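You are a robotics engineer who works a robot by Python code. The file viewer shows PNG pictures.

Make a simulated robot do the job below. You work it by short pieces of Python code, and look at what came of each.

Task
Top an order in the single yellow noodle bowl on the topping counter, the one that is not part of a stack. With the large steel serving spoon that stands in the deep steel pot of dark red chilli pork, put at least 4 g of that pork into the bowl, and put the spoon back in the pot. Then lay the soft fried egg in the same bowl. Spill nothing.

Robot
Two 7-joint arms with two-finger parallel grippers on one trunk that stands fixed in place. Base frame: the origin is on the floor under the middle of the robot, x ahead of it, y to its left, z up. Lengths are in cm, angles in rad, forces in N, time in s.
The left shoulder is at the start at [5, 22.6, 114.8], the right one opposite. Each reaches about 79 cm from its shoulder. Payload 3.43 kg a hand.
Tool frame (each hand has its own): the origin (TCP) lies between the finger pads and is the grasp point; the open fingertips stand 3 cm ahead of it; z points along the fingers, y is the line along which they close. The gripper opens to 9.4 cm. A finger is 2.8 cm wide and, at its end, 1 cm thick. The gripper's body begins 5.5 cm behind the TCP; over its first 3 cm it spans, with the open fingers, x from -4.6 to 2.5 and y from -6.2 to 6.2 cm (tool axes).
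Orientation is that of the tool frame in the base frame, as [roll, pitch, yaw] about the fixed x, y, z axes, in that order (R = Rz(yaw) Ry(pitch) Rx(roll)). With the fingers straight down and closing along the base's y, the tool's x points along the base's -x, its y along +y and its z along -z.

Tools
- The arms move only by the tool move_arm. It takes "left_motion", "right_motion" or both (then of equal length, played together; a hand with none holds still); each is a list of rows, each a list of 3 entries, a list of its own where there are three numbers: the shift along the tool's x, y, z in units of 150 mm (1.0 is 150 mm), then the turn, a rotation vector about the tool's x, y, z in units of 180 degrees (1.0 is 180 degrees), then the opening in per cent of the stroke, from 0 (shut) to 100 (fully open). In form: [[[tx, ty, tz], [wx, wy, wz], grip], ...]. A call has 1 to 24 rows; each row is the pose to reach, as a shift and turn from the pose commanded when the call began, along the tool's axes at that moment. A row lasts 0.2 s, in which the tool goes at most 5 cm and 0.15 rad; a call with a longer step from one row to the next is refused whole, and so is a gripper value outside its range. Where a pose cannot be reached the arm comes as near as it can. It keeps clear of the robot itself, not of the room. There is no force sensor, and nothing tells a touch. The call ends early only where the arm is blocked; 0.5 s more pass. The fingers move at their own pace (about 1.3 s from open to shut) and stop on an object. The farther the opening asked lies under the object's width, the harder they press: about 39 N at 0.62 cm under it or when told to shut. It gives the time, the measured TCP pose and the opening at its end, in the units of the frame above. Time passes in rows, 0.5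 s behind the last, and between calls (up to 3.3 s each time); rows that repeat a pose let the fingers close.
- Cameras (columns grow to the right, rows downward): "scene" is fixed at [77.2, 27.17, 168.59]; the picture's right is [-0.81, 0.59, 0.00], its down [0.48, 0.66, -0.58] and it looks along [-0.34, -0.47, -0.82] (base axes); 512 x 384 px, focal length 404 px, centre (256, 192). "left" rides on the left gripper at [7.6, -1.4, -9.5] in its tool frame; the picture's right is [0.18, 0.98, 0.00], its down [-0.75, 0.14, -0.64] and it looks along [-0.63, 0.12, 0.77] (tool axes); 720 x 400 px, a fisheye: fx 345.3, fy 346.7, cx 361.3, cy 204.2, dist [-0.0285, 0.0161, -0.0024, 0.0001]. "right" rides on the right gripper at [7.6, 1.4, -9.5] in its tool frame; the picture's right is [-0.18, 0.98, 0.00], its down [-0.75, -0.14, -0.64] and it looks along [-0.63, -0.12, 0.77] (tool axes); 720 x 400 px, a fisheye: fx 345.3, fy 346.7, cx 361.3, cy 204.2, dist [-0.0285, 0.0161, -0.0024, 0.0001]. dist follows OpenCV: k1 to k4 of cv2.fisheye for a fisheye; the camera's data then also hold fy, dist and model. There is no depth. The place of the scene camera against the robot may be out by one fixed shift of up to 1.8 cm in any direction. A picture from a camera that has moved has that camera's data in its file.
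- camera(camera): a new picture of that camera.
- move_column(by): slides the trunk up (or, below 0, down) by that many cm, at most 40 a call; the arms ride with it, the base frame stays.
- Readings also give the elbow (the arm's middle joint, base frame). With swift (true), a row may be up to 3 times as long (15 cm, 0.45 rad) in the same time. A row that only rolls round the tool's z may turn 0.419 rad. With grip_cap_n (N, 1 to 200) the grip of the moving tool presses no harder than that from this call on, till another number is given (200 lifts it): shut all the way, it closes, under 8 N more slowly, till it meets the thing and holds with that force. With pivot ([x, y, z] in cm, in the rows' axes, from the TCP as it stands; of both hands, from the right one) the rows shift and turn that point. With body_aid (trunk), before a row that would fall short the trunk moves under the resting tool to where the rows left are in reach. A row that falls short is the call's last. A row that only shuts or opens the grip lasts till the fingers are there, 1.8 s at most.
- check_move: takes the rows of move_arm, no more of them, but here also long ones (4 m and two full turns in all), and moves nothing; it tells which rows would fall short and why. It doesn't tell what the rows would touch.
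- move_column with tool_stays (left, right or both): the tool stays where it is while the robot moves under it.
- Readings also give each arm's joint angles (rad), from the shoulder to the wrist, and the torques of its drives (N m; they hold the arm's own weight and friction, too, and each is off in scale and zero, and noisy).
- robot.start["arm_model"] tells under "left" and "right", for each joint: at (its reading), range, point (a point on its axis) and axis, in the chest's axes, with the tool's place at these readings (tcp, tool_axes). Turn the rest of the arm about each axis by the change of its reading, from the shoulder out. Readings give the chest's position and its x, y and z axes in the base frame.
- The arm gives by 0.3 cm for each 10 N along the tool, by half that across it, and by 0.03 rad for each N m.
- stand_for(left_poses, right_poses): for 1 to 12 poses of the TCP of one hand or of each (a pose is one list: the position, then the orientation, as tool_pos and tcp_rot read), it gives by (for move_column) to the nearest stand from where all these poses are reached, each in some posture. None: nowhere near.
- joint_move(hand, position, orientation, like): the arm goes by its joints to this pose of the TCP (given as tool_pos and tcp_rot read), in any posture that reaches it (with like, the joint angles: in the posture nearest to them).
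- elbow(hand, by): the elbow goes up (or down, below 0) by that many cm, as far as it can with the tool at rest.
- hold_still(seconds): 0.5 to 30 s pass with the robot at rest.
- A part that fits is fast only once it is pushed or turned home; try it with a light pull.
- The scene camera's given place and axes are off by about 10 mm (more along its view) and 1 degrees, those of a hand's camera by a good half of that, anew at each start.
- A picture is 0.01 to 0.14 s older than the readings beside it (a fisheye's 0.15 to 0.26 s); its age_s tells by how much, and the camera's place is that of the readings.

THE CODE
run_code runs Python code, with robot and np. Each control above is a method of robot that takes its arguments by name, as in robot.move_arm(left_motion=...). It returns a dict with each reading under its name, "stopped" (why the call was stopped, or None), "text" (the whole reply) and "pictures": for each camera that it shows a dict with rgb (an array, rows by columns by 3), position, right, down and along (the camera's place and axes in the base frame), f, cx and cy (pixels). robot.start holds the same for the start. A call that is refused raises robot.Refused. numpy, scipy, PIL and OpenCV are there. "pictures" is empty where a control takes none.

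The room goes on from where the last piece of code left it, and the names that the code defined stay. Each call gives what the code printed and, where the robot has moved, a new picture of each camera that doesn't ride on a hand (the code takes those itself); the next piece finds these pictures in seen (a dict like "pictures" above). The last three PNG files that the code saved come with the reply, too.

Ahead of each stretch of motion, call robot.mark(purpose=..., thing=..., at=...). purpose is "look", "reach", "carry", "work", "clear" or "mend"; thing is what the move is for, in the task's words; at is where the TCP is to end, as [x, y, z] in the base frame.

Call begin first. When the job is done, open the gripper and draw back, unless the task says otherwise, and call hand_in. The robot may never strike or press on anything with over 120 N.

Request:
begin()

```text
The code runs in /workdir/runs/start0.
t: 0.0
left_tool_pos: [44.93, 1.54, 118.53]
left_tcp_rot: [-3.141, 0.003, 3.141]
left_width: 9.37
left_joint angles: [2.063, 0.192, -1.531, 1.267, -1.14, 1.831, -2.0]
left_joint torques: [13.27, 2.43, 6.19, -1.03, 0.25, 0.11, -0.14]
left_elbow: [31.59, 26.39, 129.25]
right_tool_pos: [28.12, -20.24, 123.29]
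right_tcp_rot: [3.14, 0.001, 3.141]
right_width: 9.4
right_joint angles: [2.29, 0.897, -1.382, 1.984, -0.792, 2.011, -1.826]
right_joint torques: [7.61, -2.85, 3.79, -3.51, 0.04, 0.07, 0.09]
right_elbow: [20.14, -44.99, 128.39]
trunk travel left (down, up): [-17.5, 9.2]
chest position: [-0.01, -0.05, 114.71]
chest axes: [[1.0, 0.0, 0.0], [0.0, 1.0, 0.0], [0.0, 0.0, 1.0]]
at 0 s; pictures: scene
```

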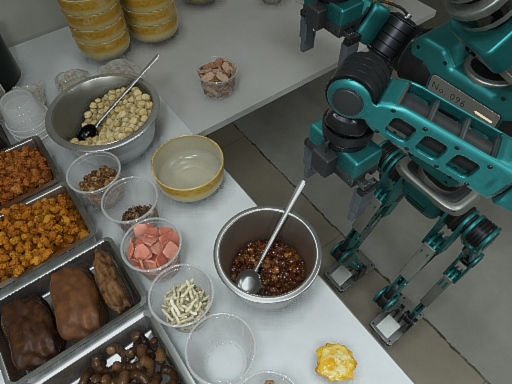

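```python
from PIL import Image
import cv2, json
def show(d):
    for k,v in d.items():
        if k=='pictures':
            for c,p in v.items(): print(c,{a:b for a,b in p.items() if a!='rgb'})
        elif k!='text': print(k,v)
show(robot.start)
L=robot.camera(camera='left'); R=robot.camera(camera='right'); S=robot.camera(camera='scene')
show(L)
Image.fromarray(L['pictures']['left']['rgb']).resize((1440,800),Image.LANCZOS).save('l.png')
Image.fromarray(R['pictures']['right']['rgb']).resize((1440,800),Image.LANCZOS).save('r.png')
Image.fromarray(S['pictures']['scene']['rgb']).resize((1536,1152),Image.LANCZOS).save('s.png')
```

```text
stopped None
t 0.0
left_tool_pos [44.93, 1.54, 118.53]
left_tcp_rot [-3.141, 0.003, 3.141]
left_width 9.37
left_joint angles [2.063, 0.192, -1.531, 1.267, -1.14, 1.831, -2.0]
left_joint torques [13.27, 2.43, 6.19, -1.03, 0.25, 0.11, -0.14]
left_elbow [31.59, 26.39, 129.25]
right_tool_pos [28.12, -20.24, 123.29]
right_tcp_rot [3.14, 0.001, 3.141]
right_width 9.4
right_joint angles [2.29, 0.897, -1.382, 1.984, -0.792, 2.011, -1.826]
right_joint torques [7.61, -2.85, 3.79, -3.51, 0.04, 0.07, 0.09]
right_elbow [20.14, -44.99, 128.39]
trunk travel left (down, up) [-17.5, 9.2]
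chest position [-0.01, -0.05, 114.71]
chest axes [[1.0, 0.0, 0.0], [0.0, 1.0, 0.0], [0.0, 0.0, 1.0]]
scene {'position': array([ 77.2 ,  27.17, 168.59]), 'right': array([-0.8078,  0.5894,  0.    ]), 'down': array([ 0.4813,  0.6596, -0.5773]), 'along': array([-0.3402, -0.4664, -0.8165]), 'f': 404.1, 'cx': 256.0, 'cy': 192.0, 'age_s': 0.086}
right {'position': array([ 20.55, -18.84, 132.73]), 'right': array([0.1834, 0.9831, 0.0031]), 'down': array([ 0.7539, -0.1427,  0.6412]), 'along': array([ 0.6308, -0.1153, -0.7674]), 'f': 345.3, 'cx': 361.3, 'cy': 204.2, 'fy': 346.7, 'dist': array([-0.0285,  0.0161, -0.0024,  0.0001]), 'model': 'fisheye', 'age_s': 0.237}
left {'position': array([3.730e+01, 7.000e-02, 1.279e+02]), 'right': array([-1.838e-01,  9.829e-01, -4.000e-04]), 'down': array([0.7537, 0.1412, 0.6419]), 'along': array([ 0.631 ,  0.1177, -0.7669]), 'f': 345.3, 'cx': 361.3, 'cy': 204.2, 'fy': 346.7, 'dist': array([-0.0285,  0.0161, -0.0024,  0.0001]), 'model': 'fisheye', 'age_s': 0.202}
arm_model {'left': {'at': [2.06315, 0.19234, -1.531, 1.26711, -1.13883, 1.83172, -1.99962], 'range': [[-1.15192, 2.96706], [-0.40143, 2.56563], [-2.56563, 2.56563], [0.03491, 2.51327], [-2.86234, 2.86234], [-2.00713, 2.00713], [-3.00197, 3.00197]], 'point': [[5.0, 16.12, 0.0], [5.0, 22.56, 0.0], [12.88, 24.3, 4.23], [31.58, 26.41, 14.35], [36.91, 19.1, 17.59], [44.94, 1.53, 22.75], [44.95, 1.53, 17.25]], 'axis': [[0.0, -1.0, 0.0], [-0.4727, 0.0, 0.8812], [-0.865, -0.1912, -0.464], [0.479, -0.039, -0.8769], [-0.4015, 0.8787, -0.2584], [0.9095, 0.4158, 0.0009], [-0.001, 0.0001, 1.0]], 'slides': [False, False, False, False, False, False, False], 'tcp': [44.96, 1.53, 3.75], 'tool_axes': [[-1.0, 0.0, -0.001], [0.0, 1.0, -0.0001], [0.001, -0.0001, -1.0]]}, 'right': {'at': [2.28952, 0.89692, -1.38265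, 1.98392, -0.79168, 2.00992, -1.82596], 'range': [[-1.15192, 2.96706], [-0.40143, 2.56563], [-2.56563, 2.56563], [0.03491, 2.51327], [-2.86234, 2.86234], [-2.00713, 2.00713], [-3.00197, 3.00197]], 'point': [[5.0, -16.12, 0.0], [5.0, -22.56, 0.0], [9.28, -29.68, 3.74], [20.18, -45.08, 13.77], [23.54, -37.78, 19.06], [28.1, -20.29, 27.6], [28.1, -20.28, 22.1]], 'axis': [[0.0, -1.0, 0.0], [0.6585, 0.0, -0.7526], [0.4696, -0.7815, 0.4109], [-0.7569, -0.1167, 0.6431], [0.2278, 0.8751, 0.4269], [-0.9677, 0.2521, -0.0005], [0.001, 0.0018, -1.0]], 'slides': [False, False, False, False, False, False, False], 'tcp': [28.12, -20.25, 8.6], 'tool_axes': [[-1.0, -0.0004, -0.001], [-0.0004, 1.0, 0.0018], [0.001, 0.0018, -1.0]]}}
stopped None
taken 
left {'position': array([3.730e+01, 7.000e-02, 1.279e+02]), 'right': array([-1.838e-01,  9.829e-01, -4.000e-04]), 'down': array([0.7537, 0.1412, 0.6419]), 'along': array([ 0.631 ,  0.1177, -0.7669]), 'f': 345.3, 'cx': 361.3, 'cy': 204.2, 'fy': 346.7, 'dist': array([-0.0285,  0.0161, -0.0024,  0.0001]), 'model': 'fisheye', 'age_s': 0.202}
at 0 s; pictures: l.png, r.png, s.png
```

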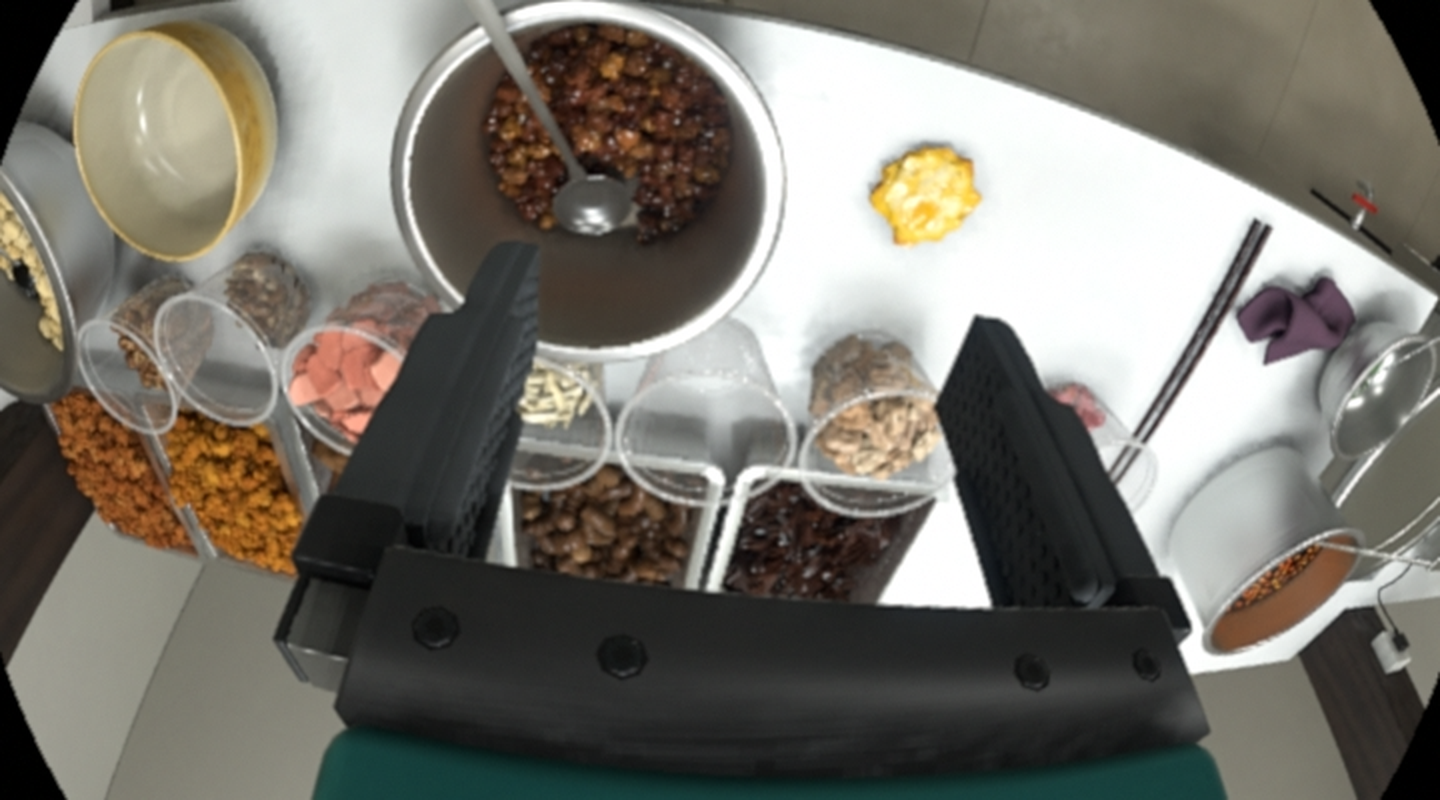

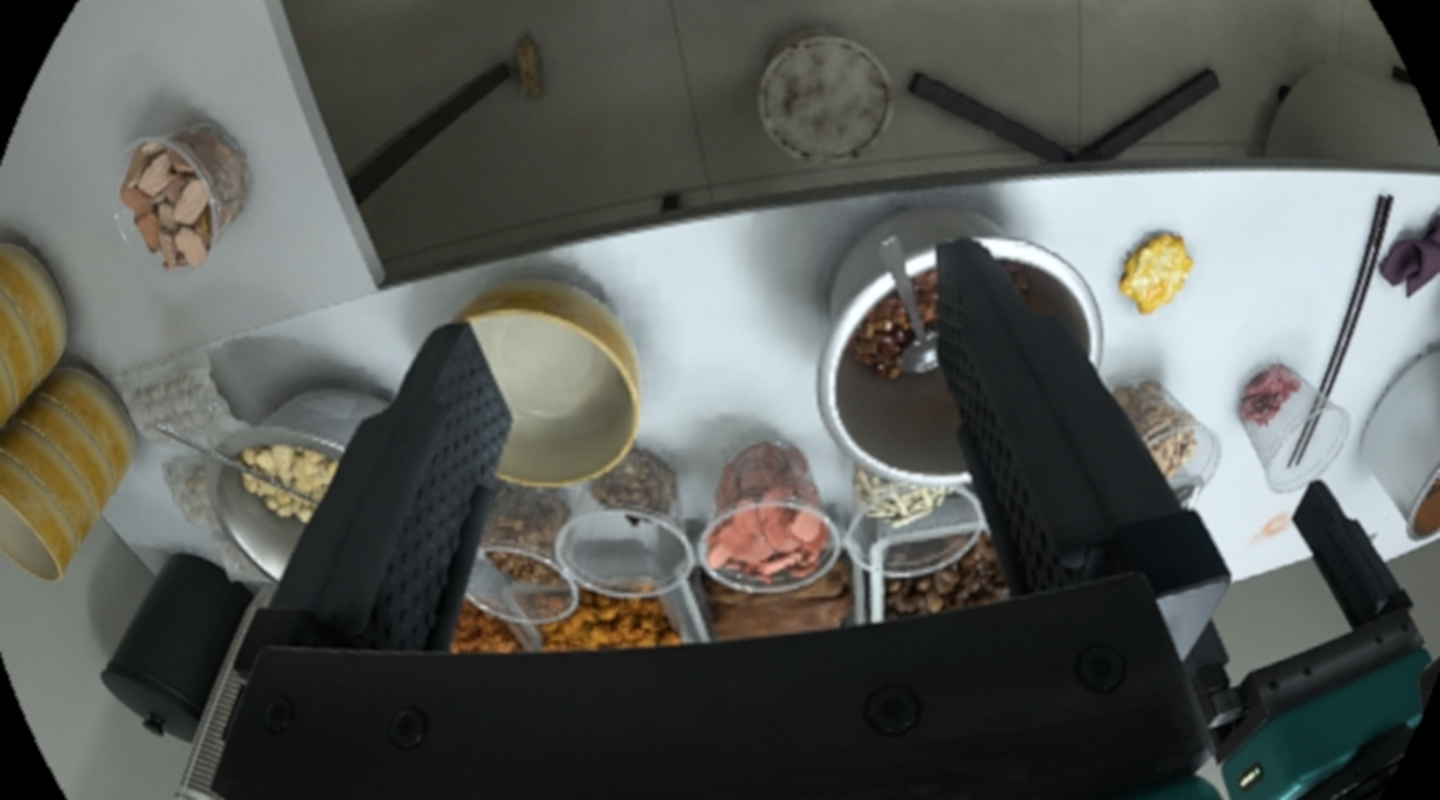

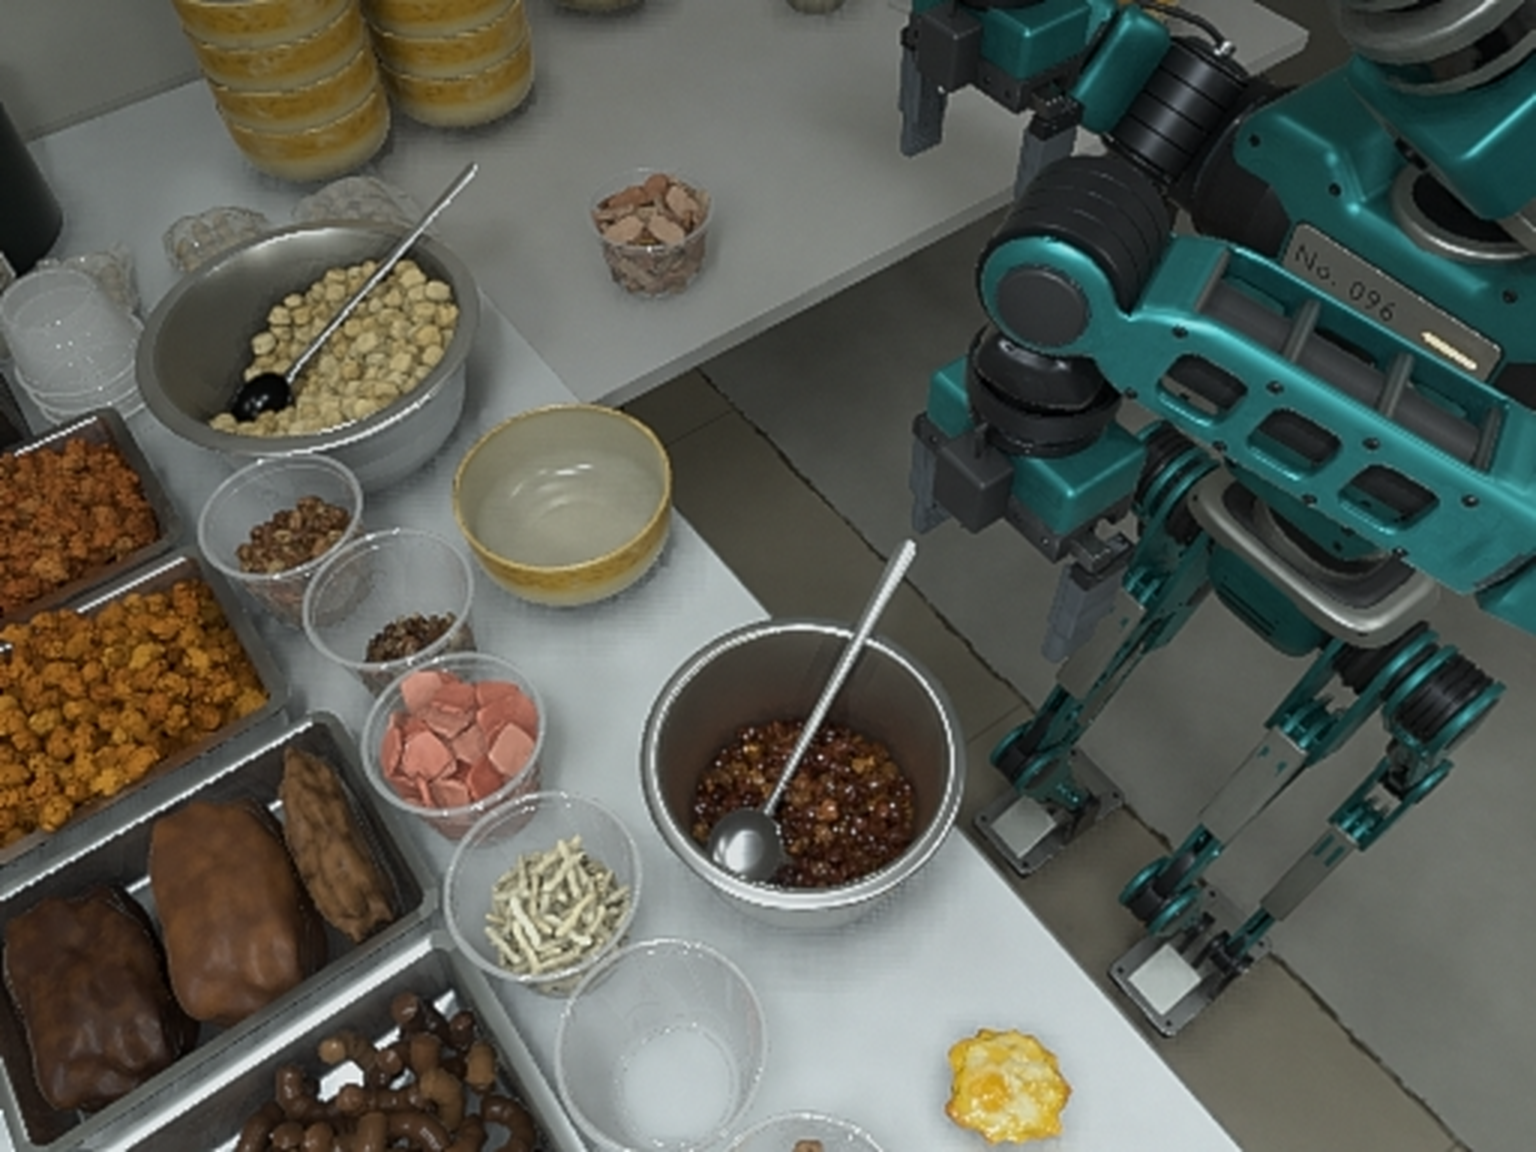

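```python
from scipy.spatial.transform import Rotation as Rot
from scipy.optimize import least_squares
np.set_printoptions(precision=3,suppress=True,linewidth=150)
l0=L['pictures']['left']; r0=R['pictures']['right']; s0=S['pictures']['scene']
def ray(c,u,v):
    if c.get('model')=='fisheye':
        x=(u-c['cx'])/c['f']; y=(v-c['cy'])/c['fy']; td=np.hypot(x,y); th=td; k=c['dist']
        for _ in range(20):
            th=td/(1+k[0]*th**2+k[1]*th**4+k[2]*th**6+k[3]*th**8)
        d=np.array([x/td*np.sin(th),y/td*np.sin(th),np.cos(th)])
    else:
        d=np.array([(u-c['cx'])/c['f'],(v-c['cy'])/c['f'],1.])
    w=d[0]*np.array(c['right'])+d[1]*np.array(c['down'])+d[2]*np.array(c['along'])
    return np.array(c['position'],float),w/np.linalg.norm(w)
def proj(c,P):
    P=np.atleast_2d(P)-c['position']
    X=P@c['right'];Y=P@c['down'];Z=P@c['along']
    if c.get('model')=='fisheye':
        r=np.hypot(X,Y)+1e-12; th=np.arctan2(r,Z);k=c['dist']
        td=th*(1+k[0]*th**2+k[1]*th**4+k[2]*th**6+k[3]*th**8)
        return np.c_[c['cx']+c['f']*td*X/r,c['cy']+c['fy']*td*Y/r]
    return np.c_[c['cx']+c['f']*X/Z,c['cy']+c['f']*Y/Z]
def tri(*obs):
    A=np.zeros((3,3));b=np.zeros(3);rs=[ray(*o) for o in obs]
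    for p,d in rs:
        M=np.eye(3)-np.outer(d,d);A+=M;b+=M@p
    X=np.linalg.solve(A,b)
    return X,[round(float(np.linalg.norm(np.cross(X-p,d))),2) for p,d in rs]
def onz(c,u,v,z):
    p,d=ray(c,u,v);return p+d*(z-p[2])/d[2]
def crop(c,box,name,s=6,pts=None,grid=20,gain=1):
    from PIL import ImageDraw
    x0,y0,x1,y1=box
    rgb=c['rgb']
    if gain!=1: rgb=(255*(rgb/255.)**(1/gain)).astype(np.uint8)
    im=Image.fromarray(rgb).crop(box).resize(((x1-x0)*s,(y1-y0)*s),Image.BICUBIC)
    d=ImageDraw.Draw(im)
    if grid:
        for x in range((x0//grid+1)*grid,x1,grid):
            d.line([((x-x0+.5)*s,0),((x-x0+.5)*s,10)],fill=(0,255,0));d.text(((x-x0+.5)*s+2,10),str(x),fill=(0,255,0))
        for y in range((y0//grid+1)*grid,y1,grid):
            d.line([(0,(y-y0+.5)*s),(10,(y-y0+.5)*s)],fill=(0,255,0));d.text((12,(y-y0+.5)*s-5),str(y),fill=(0,255,0))
        for x in range((x0//grid+1)*grid,x1,grid):
            for y in range((y0//grid+1)*grid,y1,grid):
                X=(x-x0+.5)*s;Y=(y-y0+.5)*s;d.ellipse([X-1,Y-1,X+1,Y+1],fill=(0,255,0))
    if pts is not None:
        for u,v in proj(c,pts):
            X=(u-x0+.5)*s;Y=(v-y0+.5)*s;d.ellipse([X-2,Y-2,X+2,Y+2],fill=(255,0,255))
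    im.save(name)
crop(l0,(180,0,410,200),'a.png',6)
crop(r0,(390,90,610,260),'b.png',6)
crop(s0,(200,170,340,320),'c.png',8)
print('egg',tri((l0,463,98),(r0,578,136),(s0,336,362)))
print('egg',tri((l0,463,98),(r0,578,136)))
print('tip',tri((r0,445,120),(s0,303,181)))
```

```text
egg (array([53.429, 19.564, 79.994]), [0.75, 1.44, 1.92])
egg (array([52.906, 17.581, 82.124]), [0.49, 0.49])
tip (array([ 38.125, -11.162,  97.372]), [1.5, 1.5])
at 0 s; pictures: a.png, b.png, c.png
```

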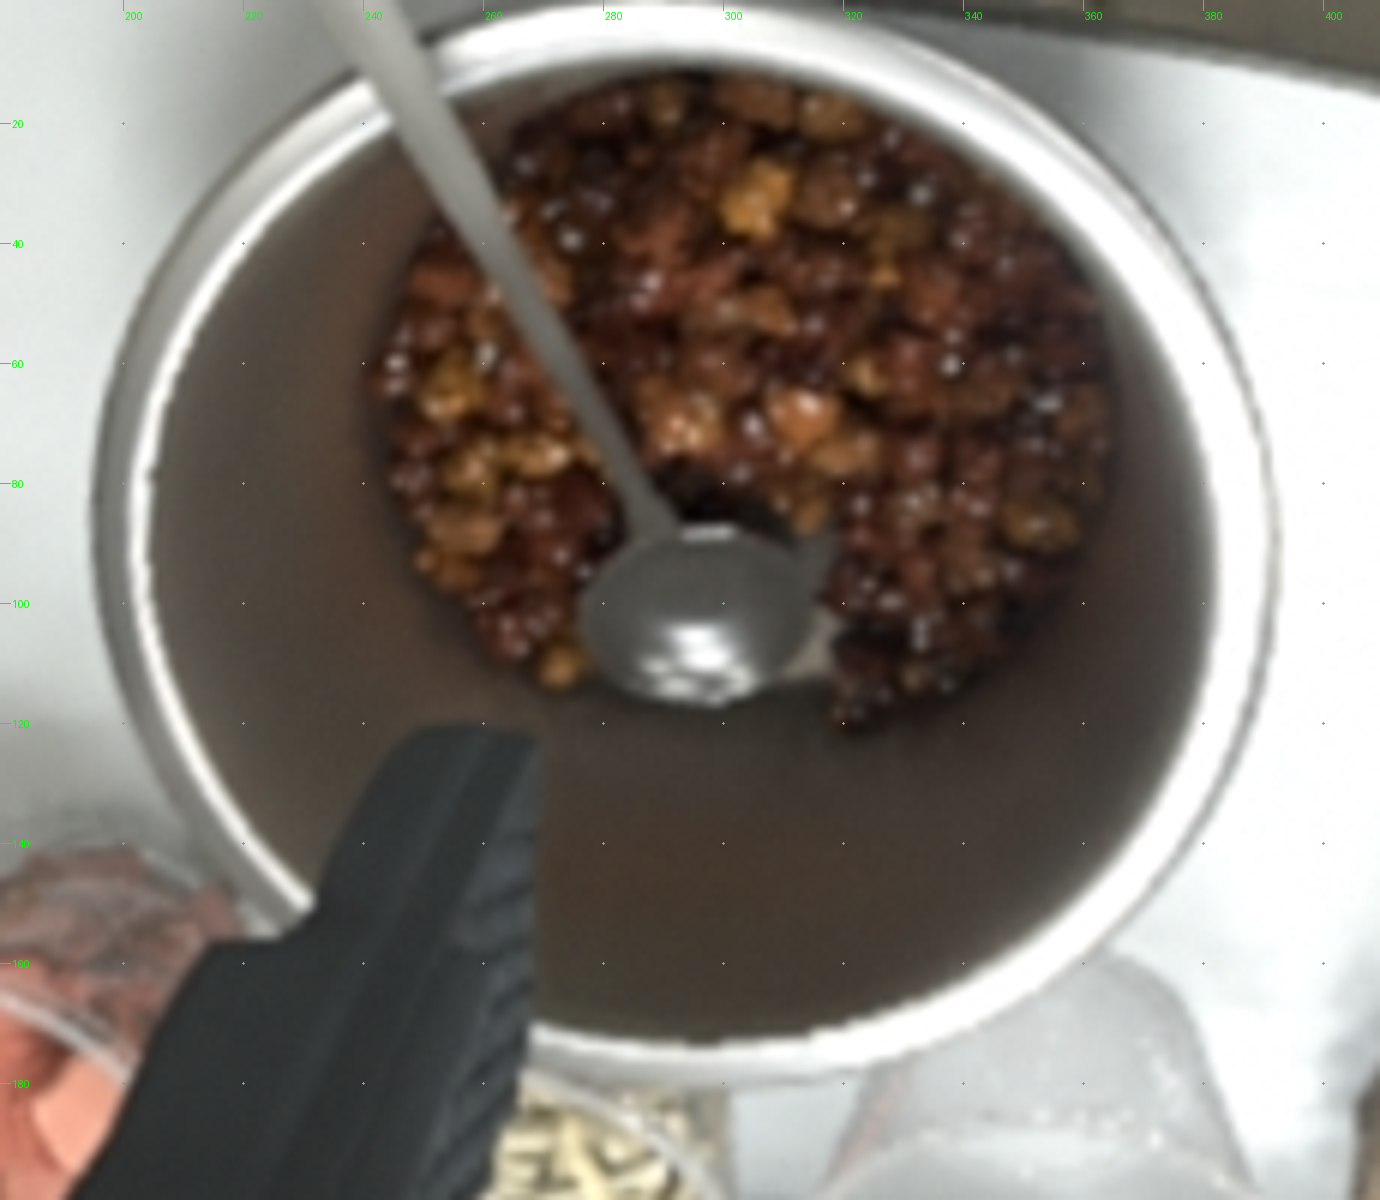

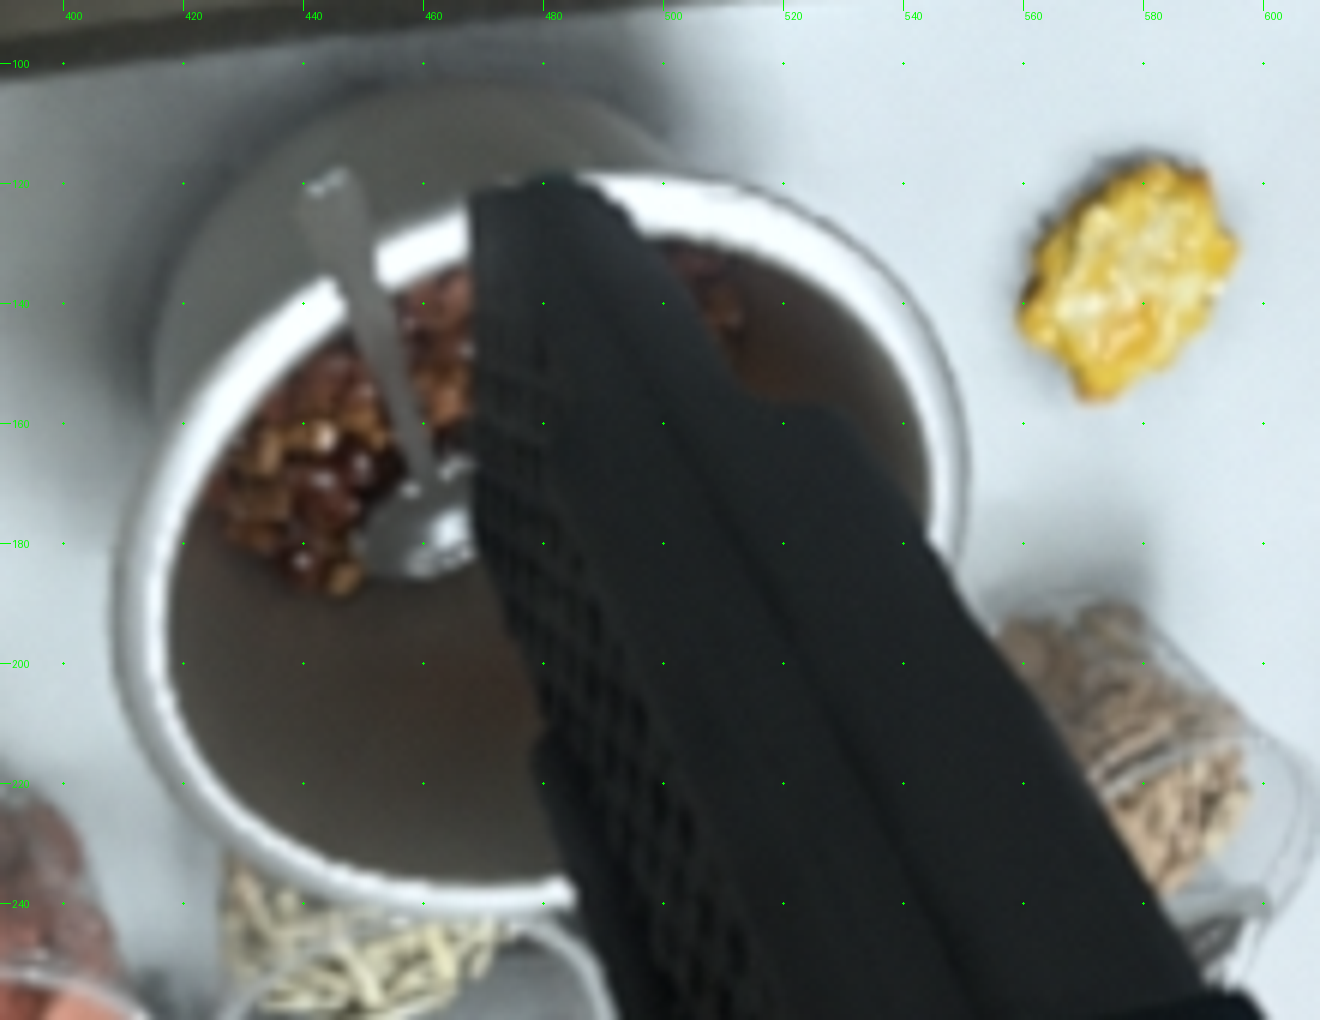

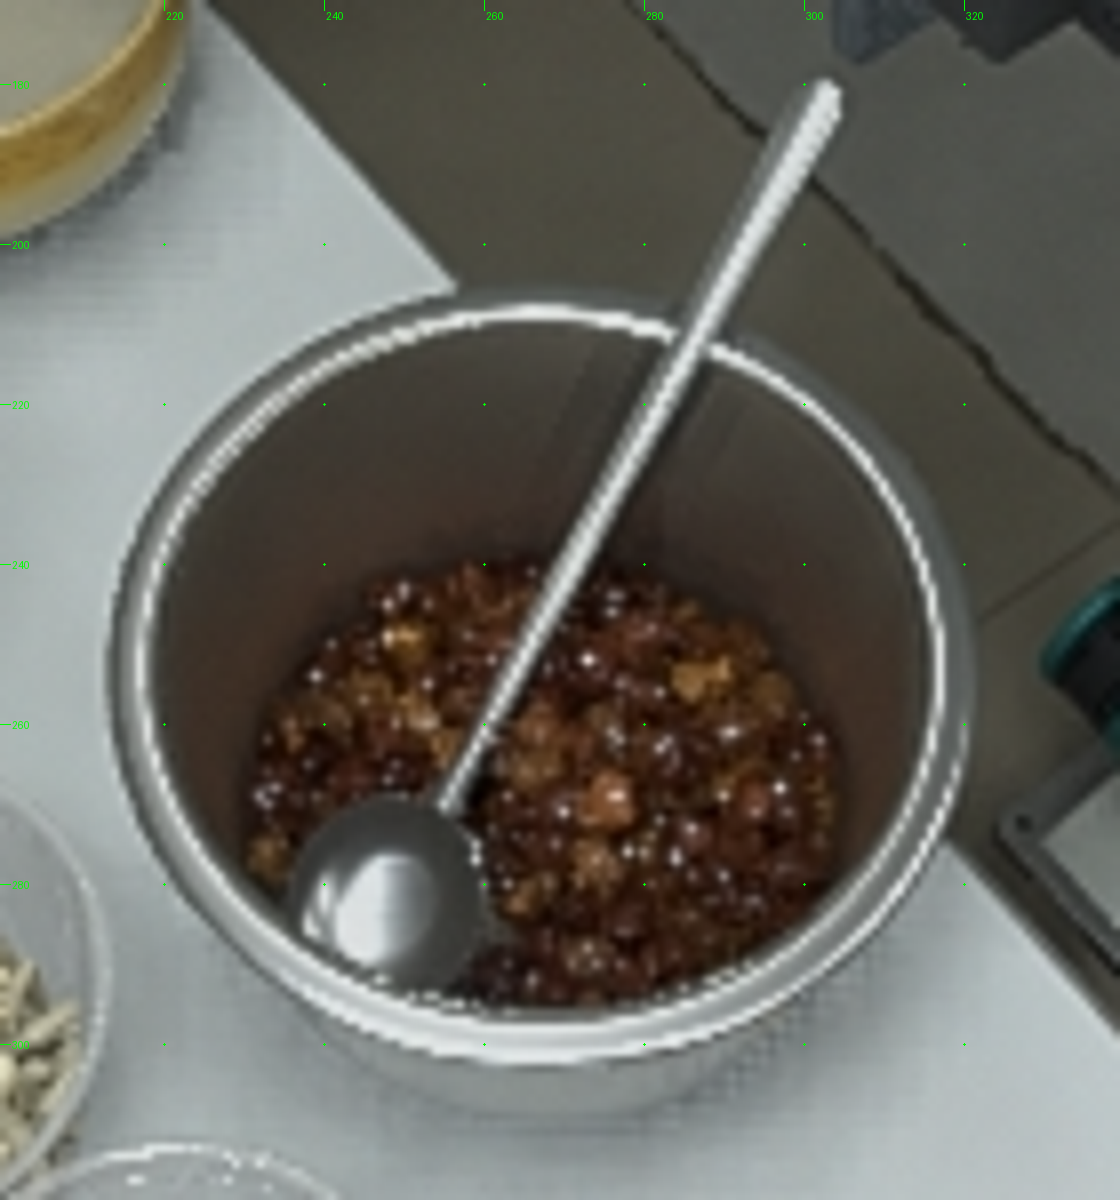

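```python
crop(l0,(0,0,220,230),'a.png',6)
crop(r0,(170,110,440,320),'b.png',5)
crop(s0,(50,110,240,290),'c.png',7)
```

```text
at 0 s; pictures: a.png, b.png, c.png
```

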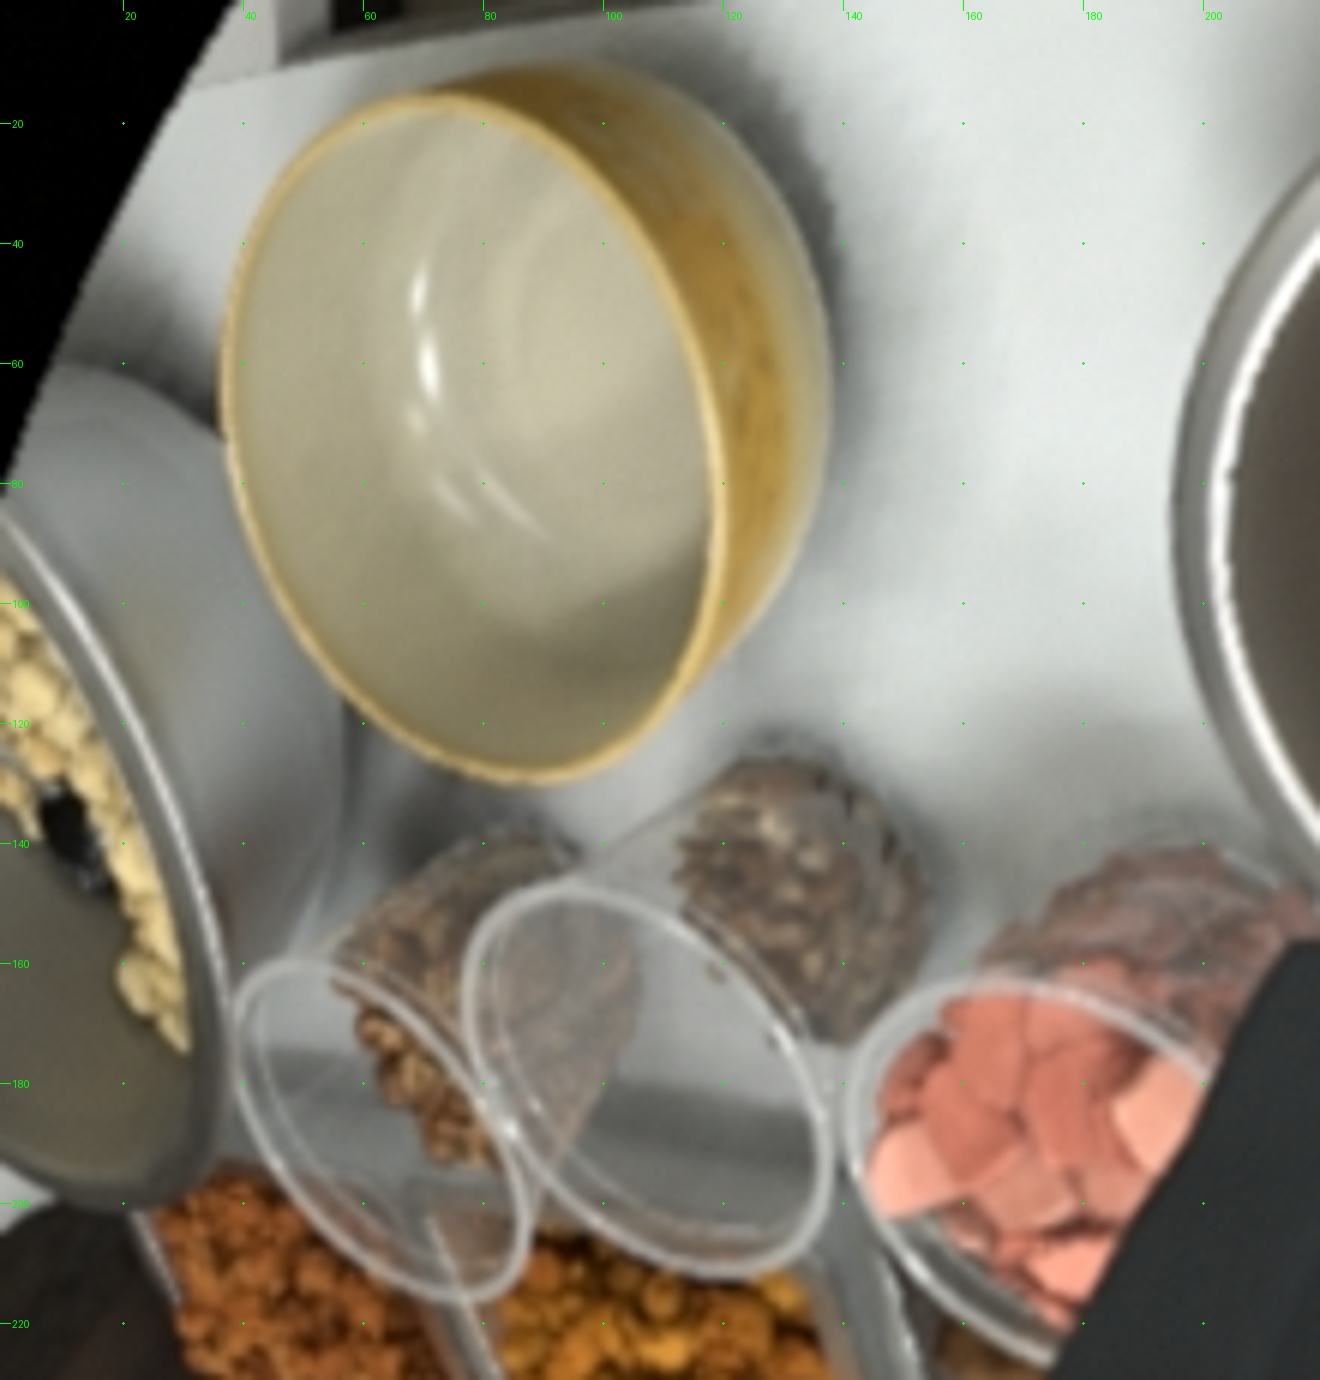

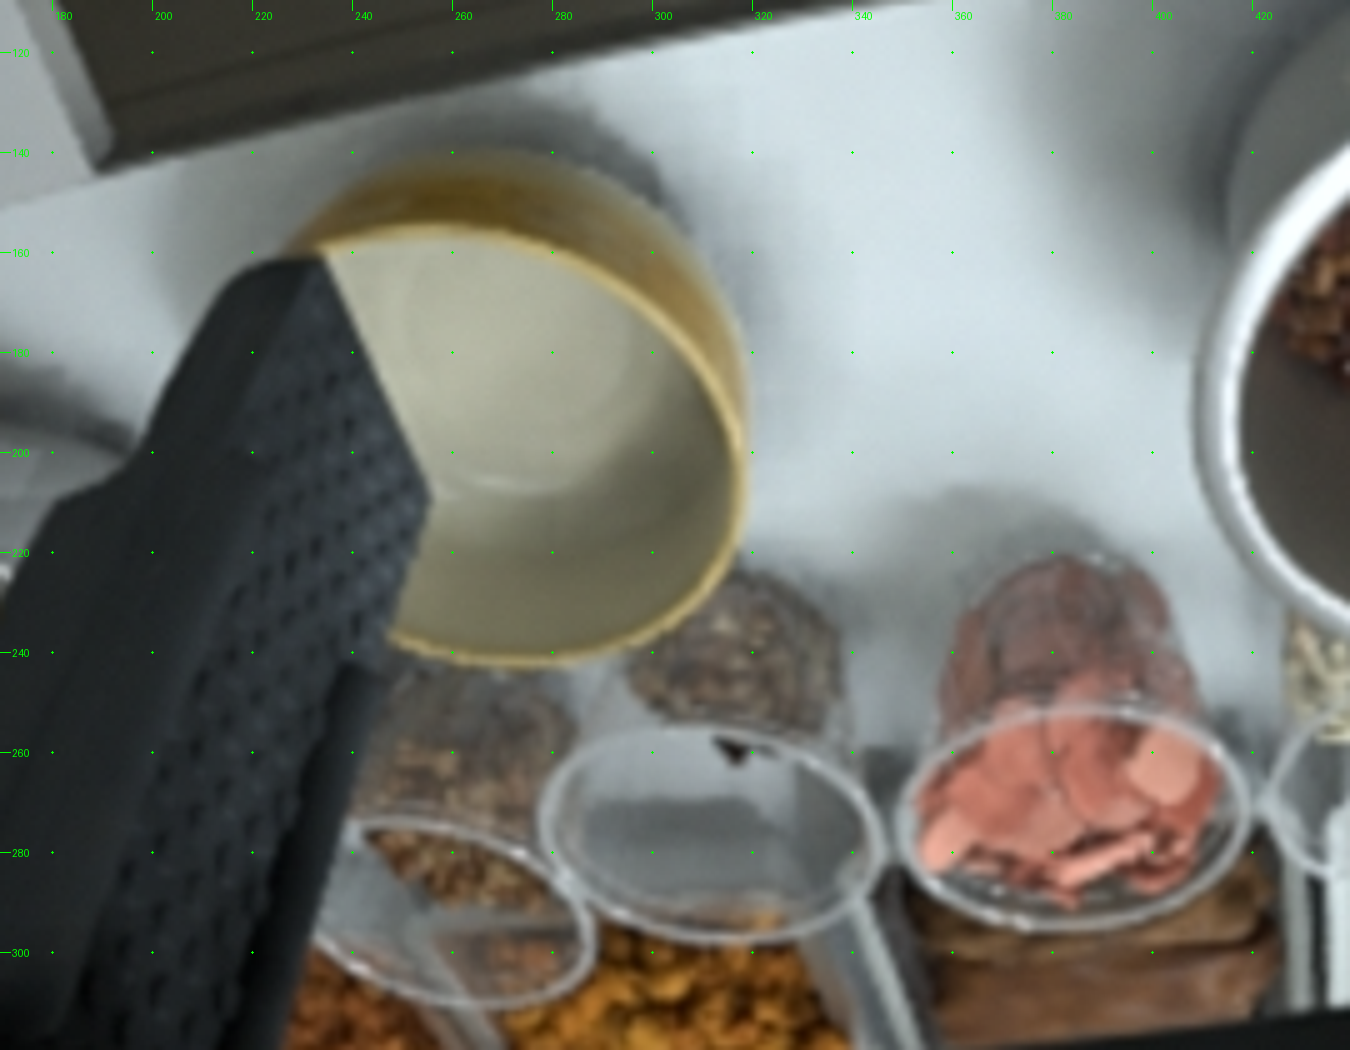

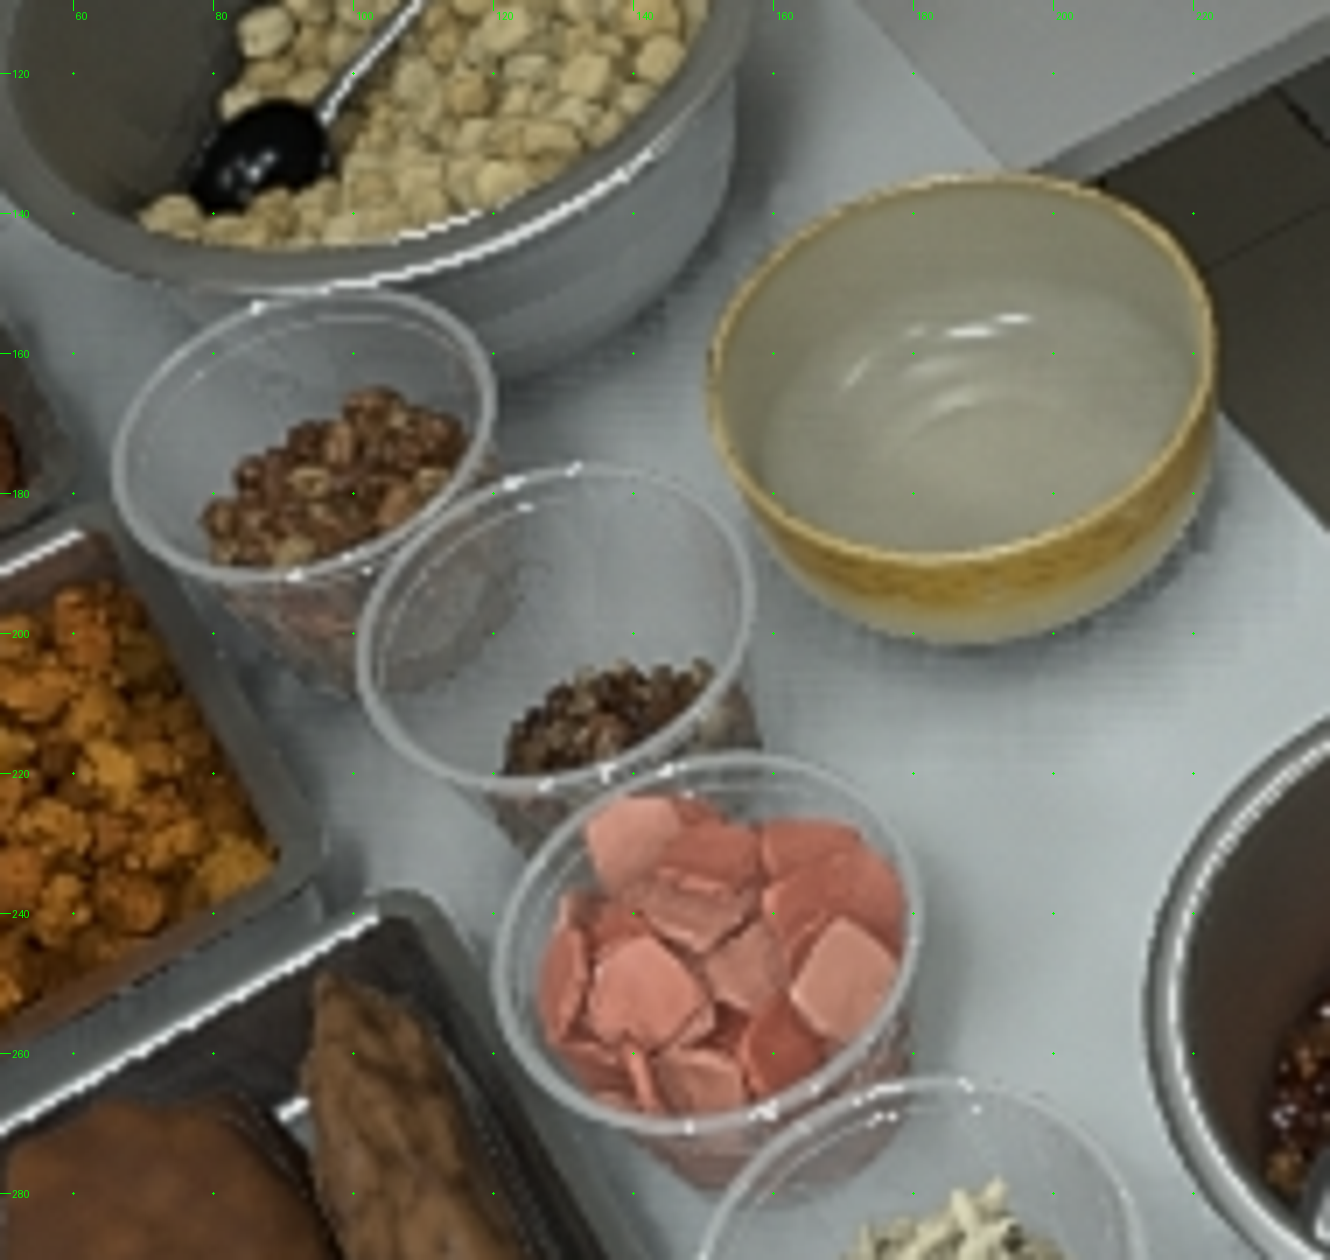

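```python
def pose(d,h):
    return np.array(d[h+'_tool_pos'],float),Rot.from_euler('xyz',d[h+'_tcp_rot']).as_matrix()
def tips(d,h):
    p,Rm=pose(d,h);w=d[h+'_width']/2
    return np.array([p+Rm@np.array([x,s*(w+y),3]) for s in(-1,1) for x in(-1.4,1.4) for y in (0,1)])
T=np.r_[tips(robot.start,'left'),tips(robot.start,'right')]
crop(s0,(280,0,400,235),'a.png',6,pts=T,gain=1.5)
crop(r0,(540,80,720,320),'b.png',6,pts=T,gain=1.3)
crop(l0,(400,50,700,270),'c.png',5,pts=T,gain=1)
```

```text
at 0 s; pictures: a.png, b.png, c.png
```

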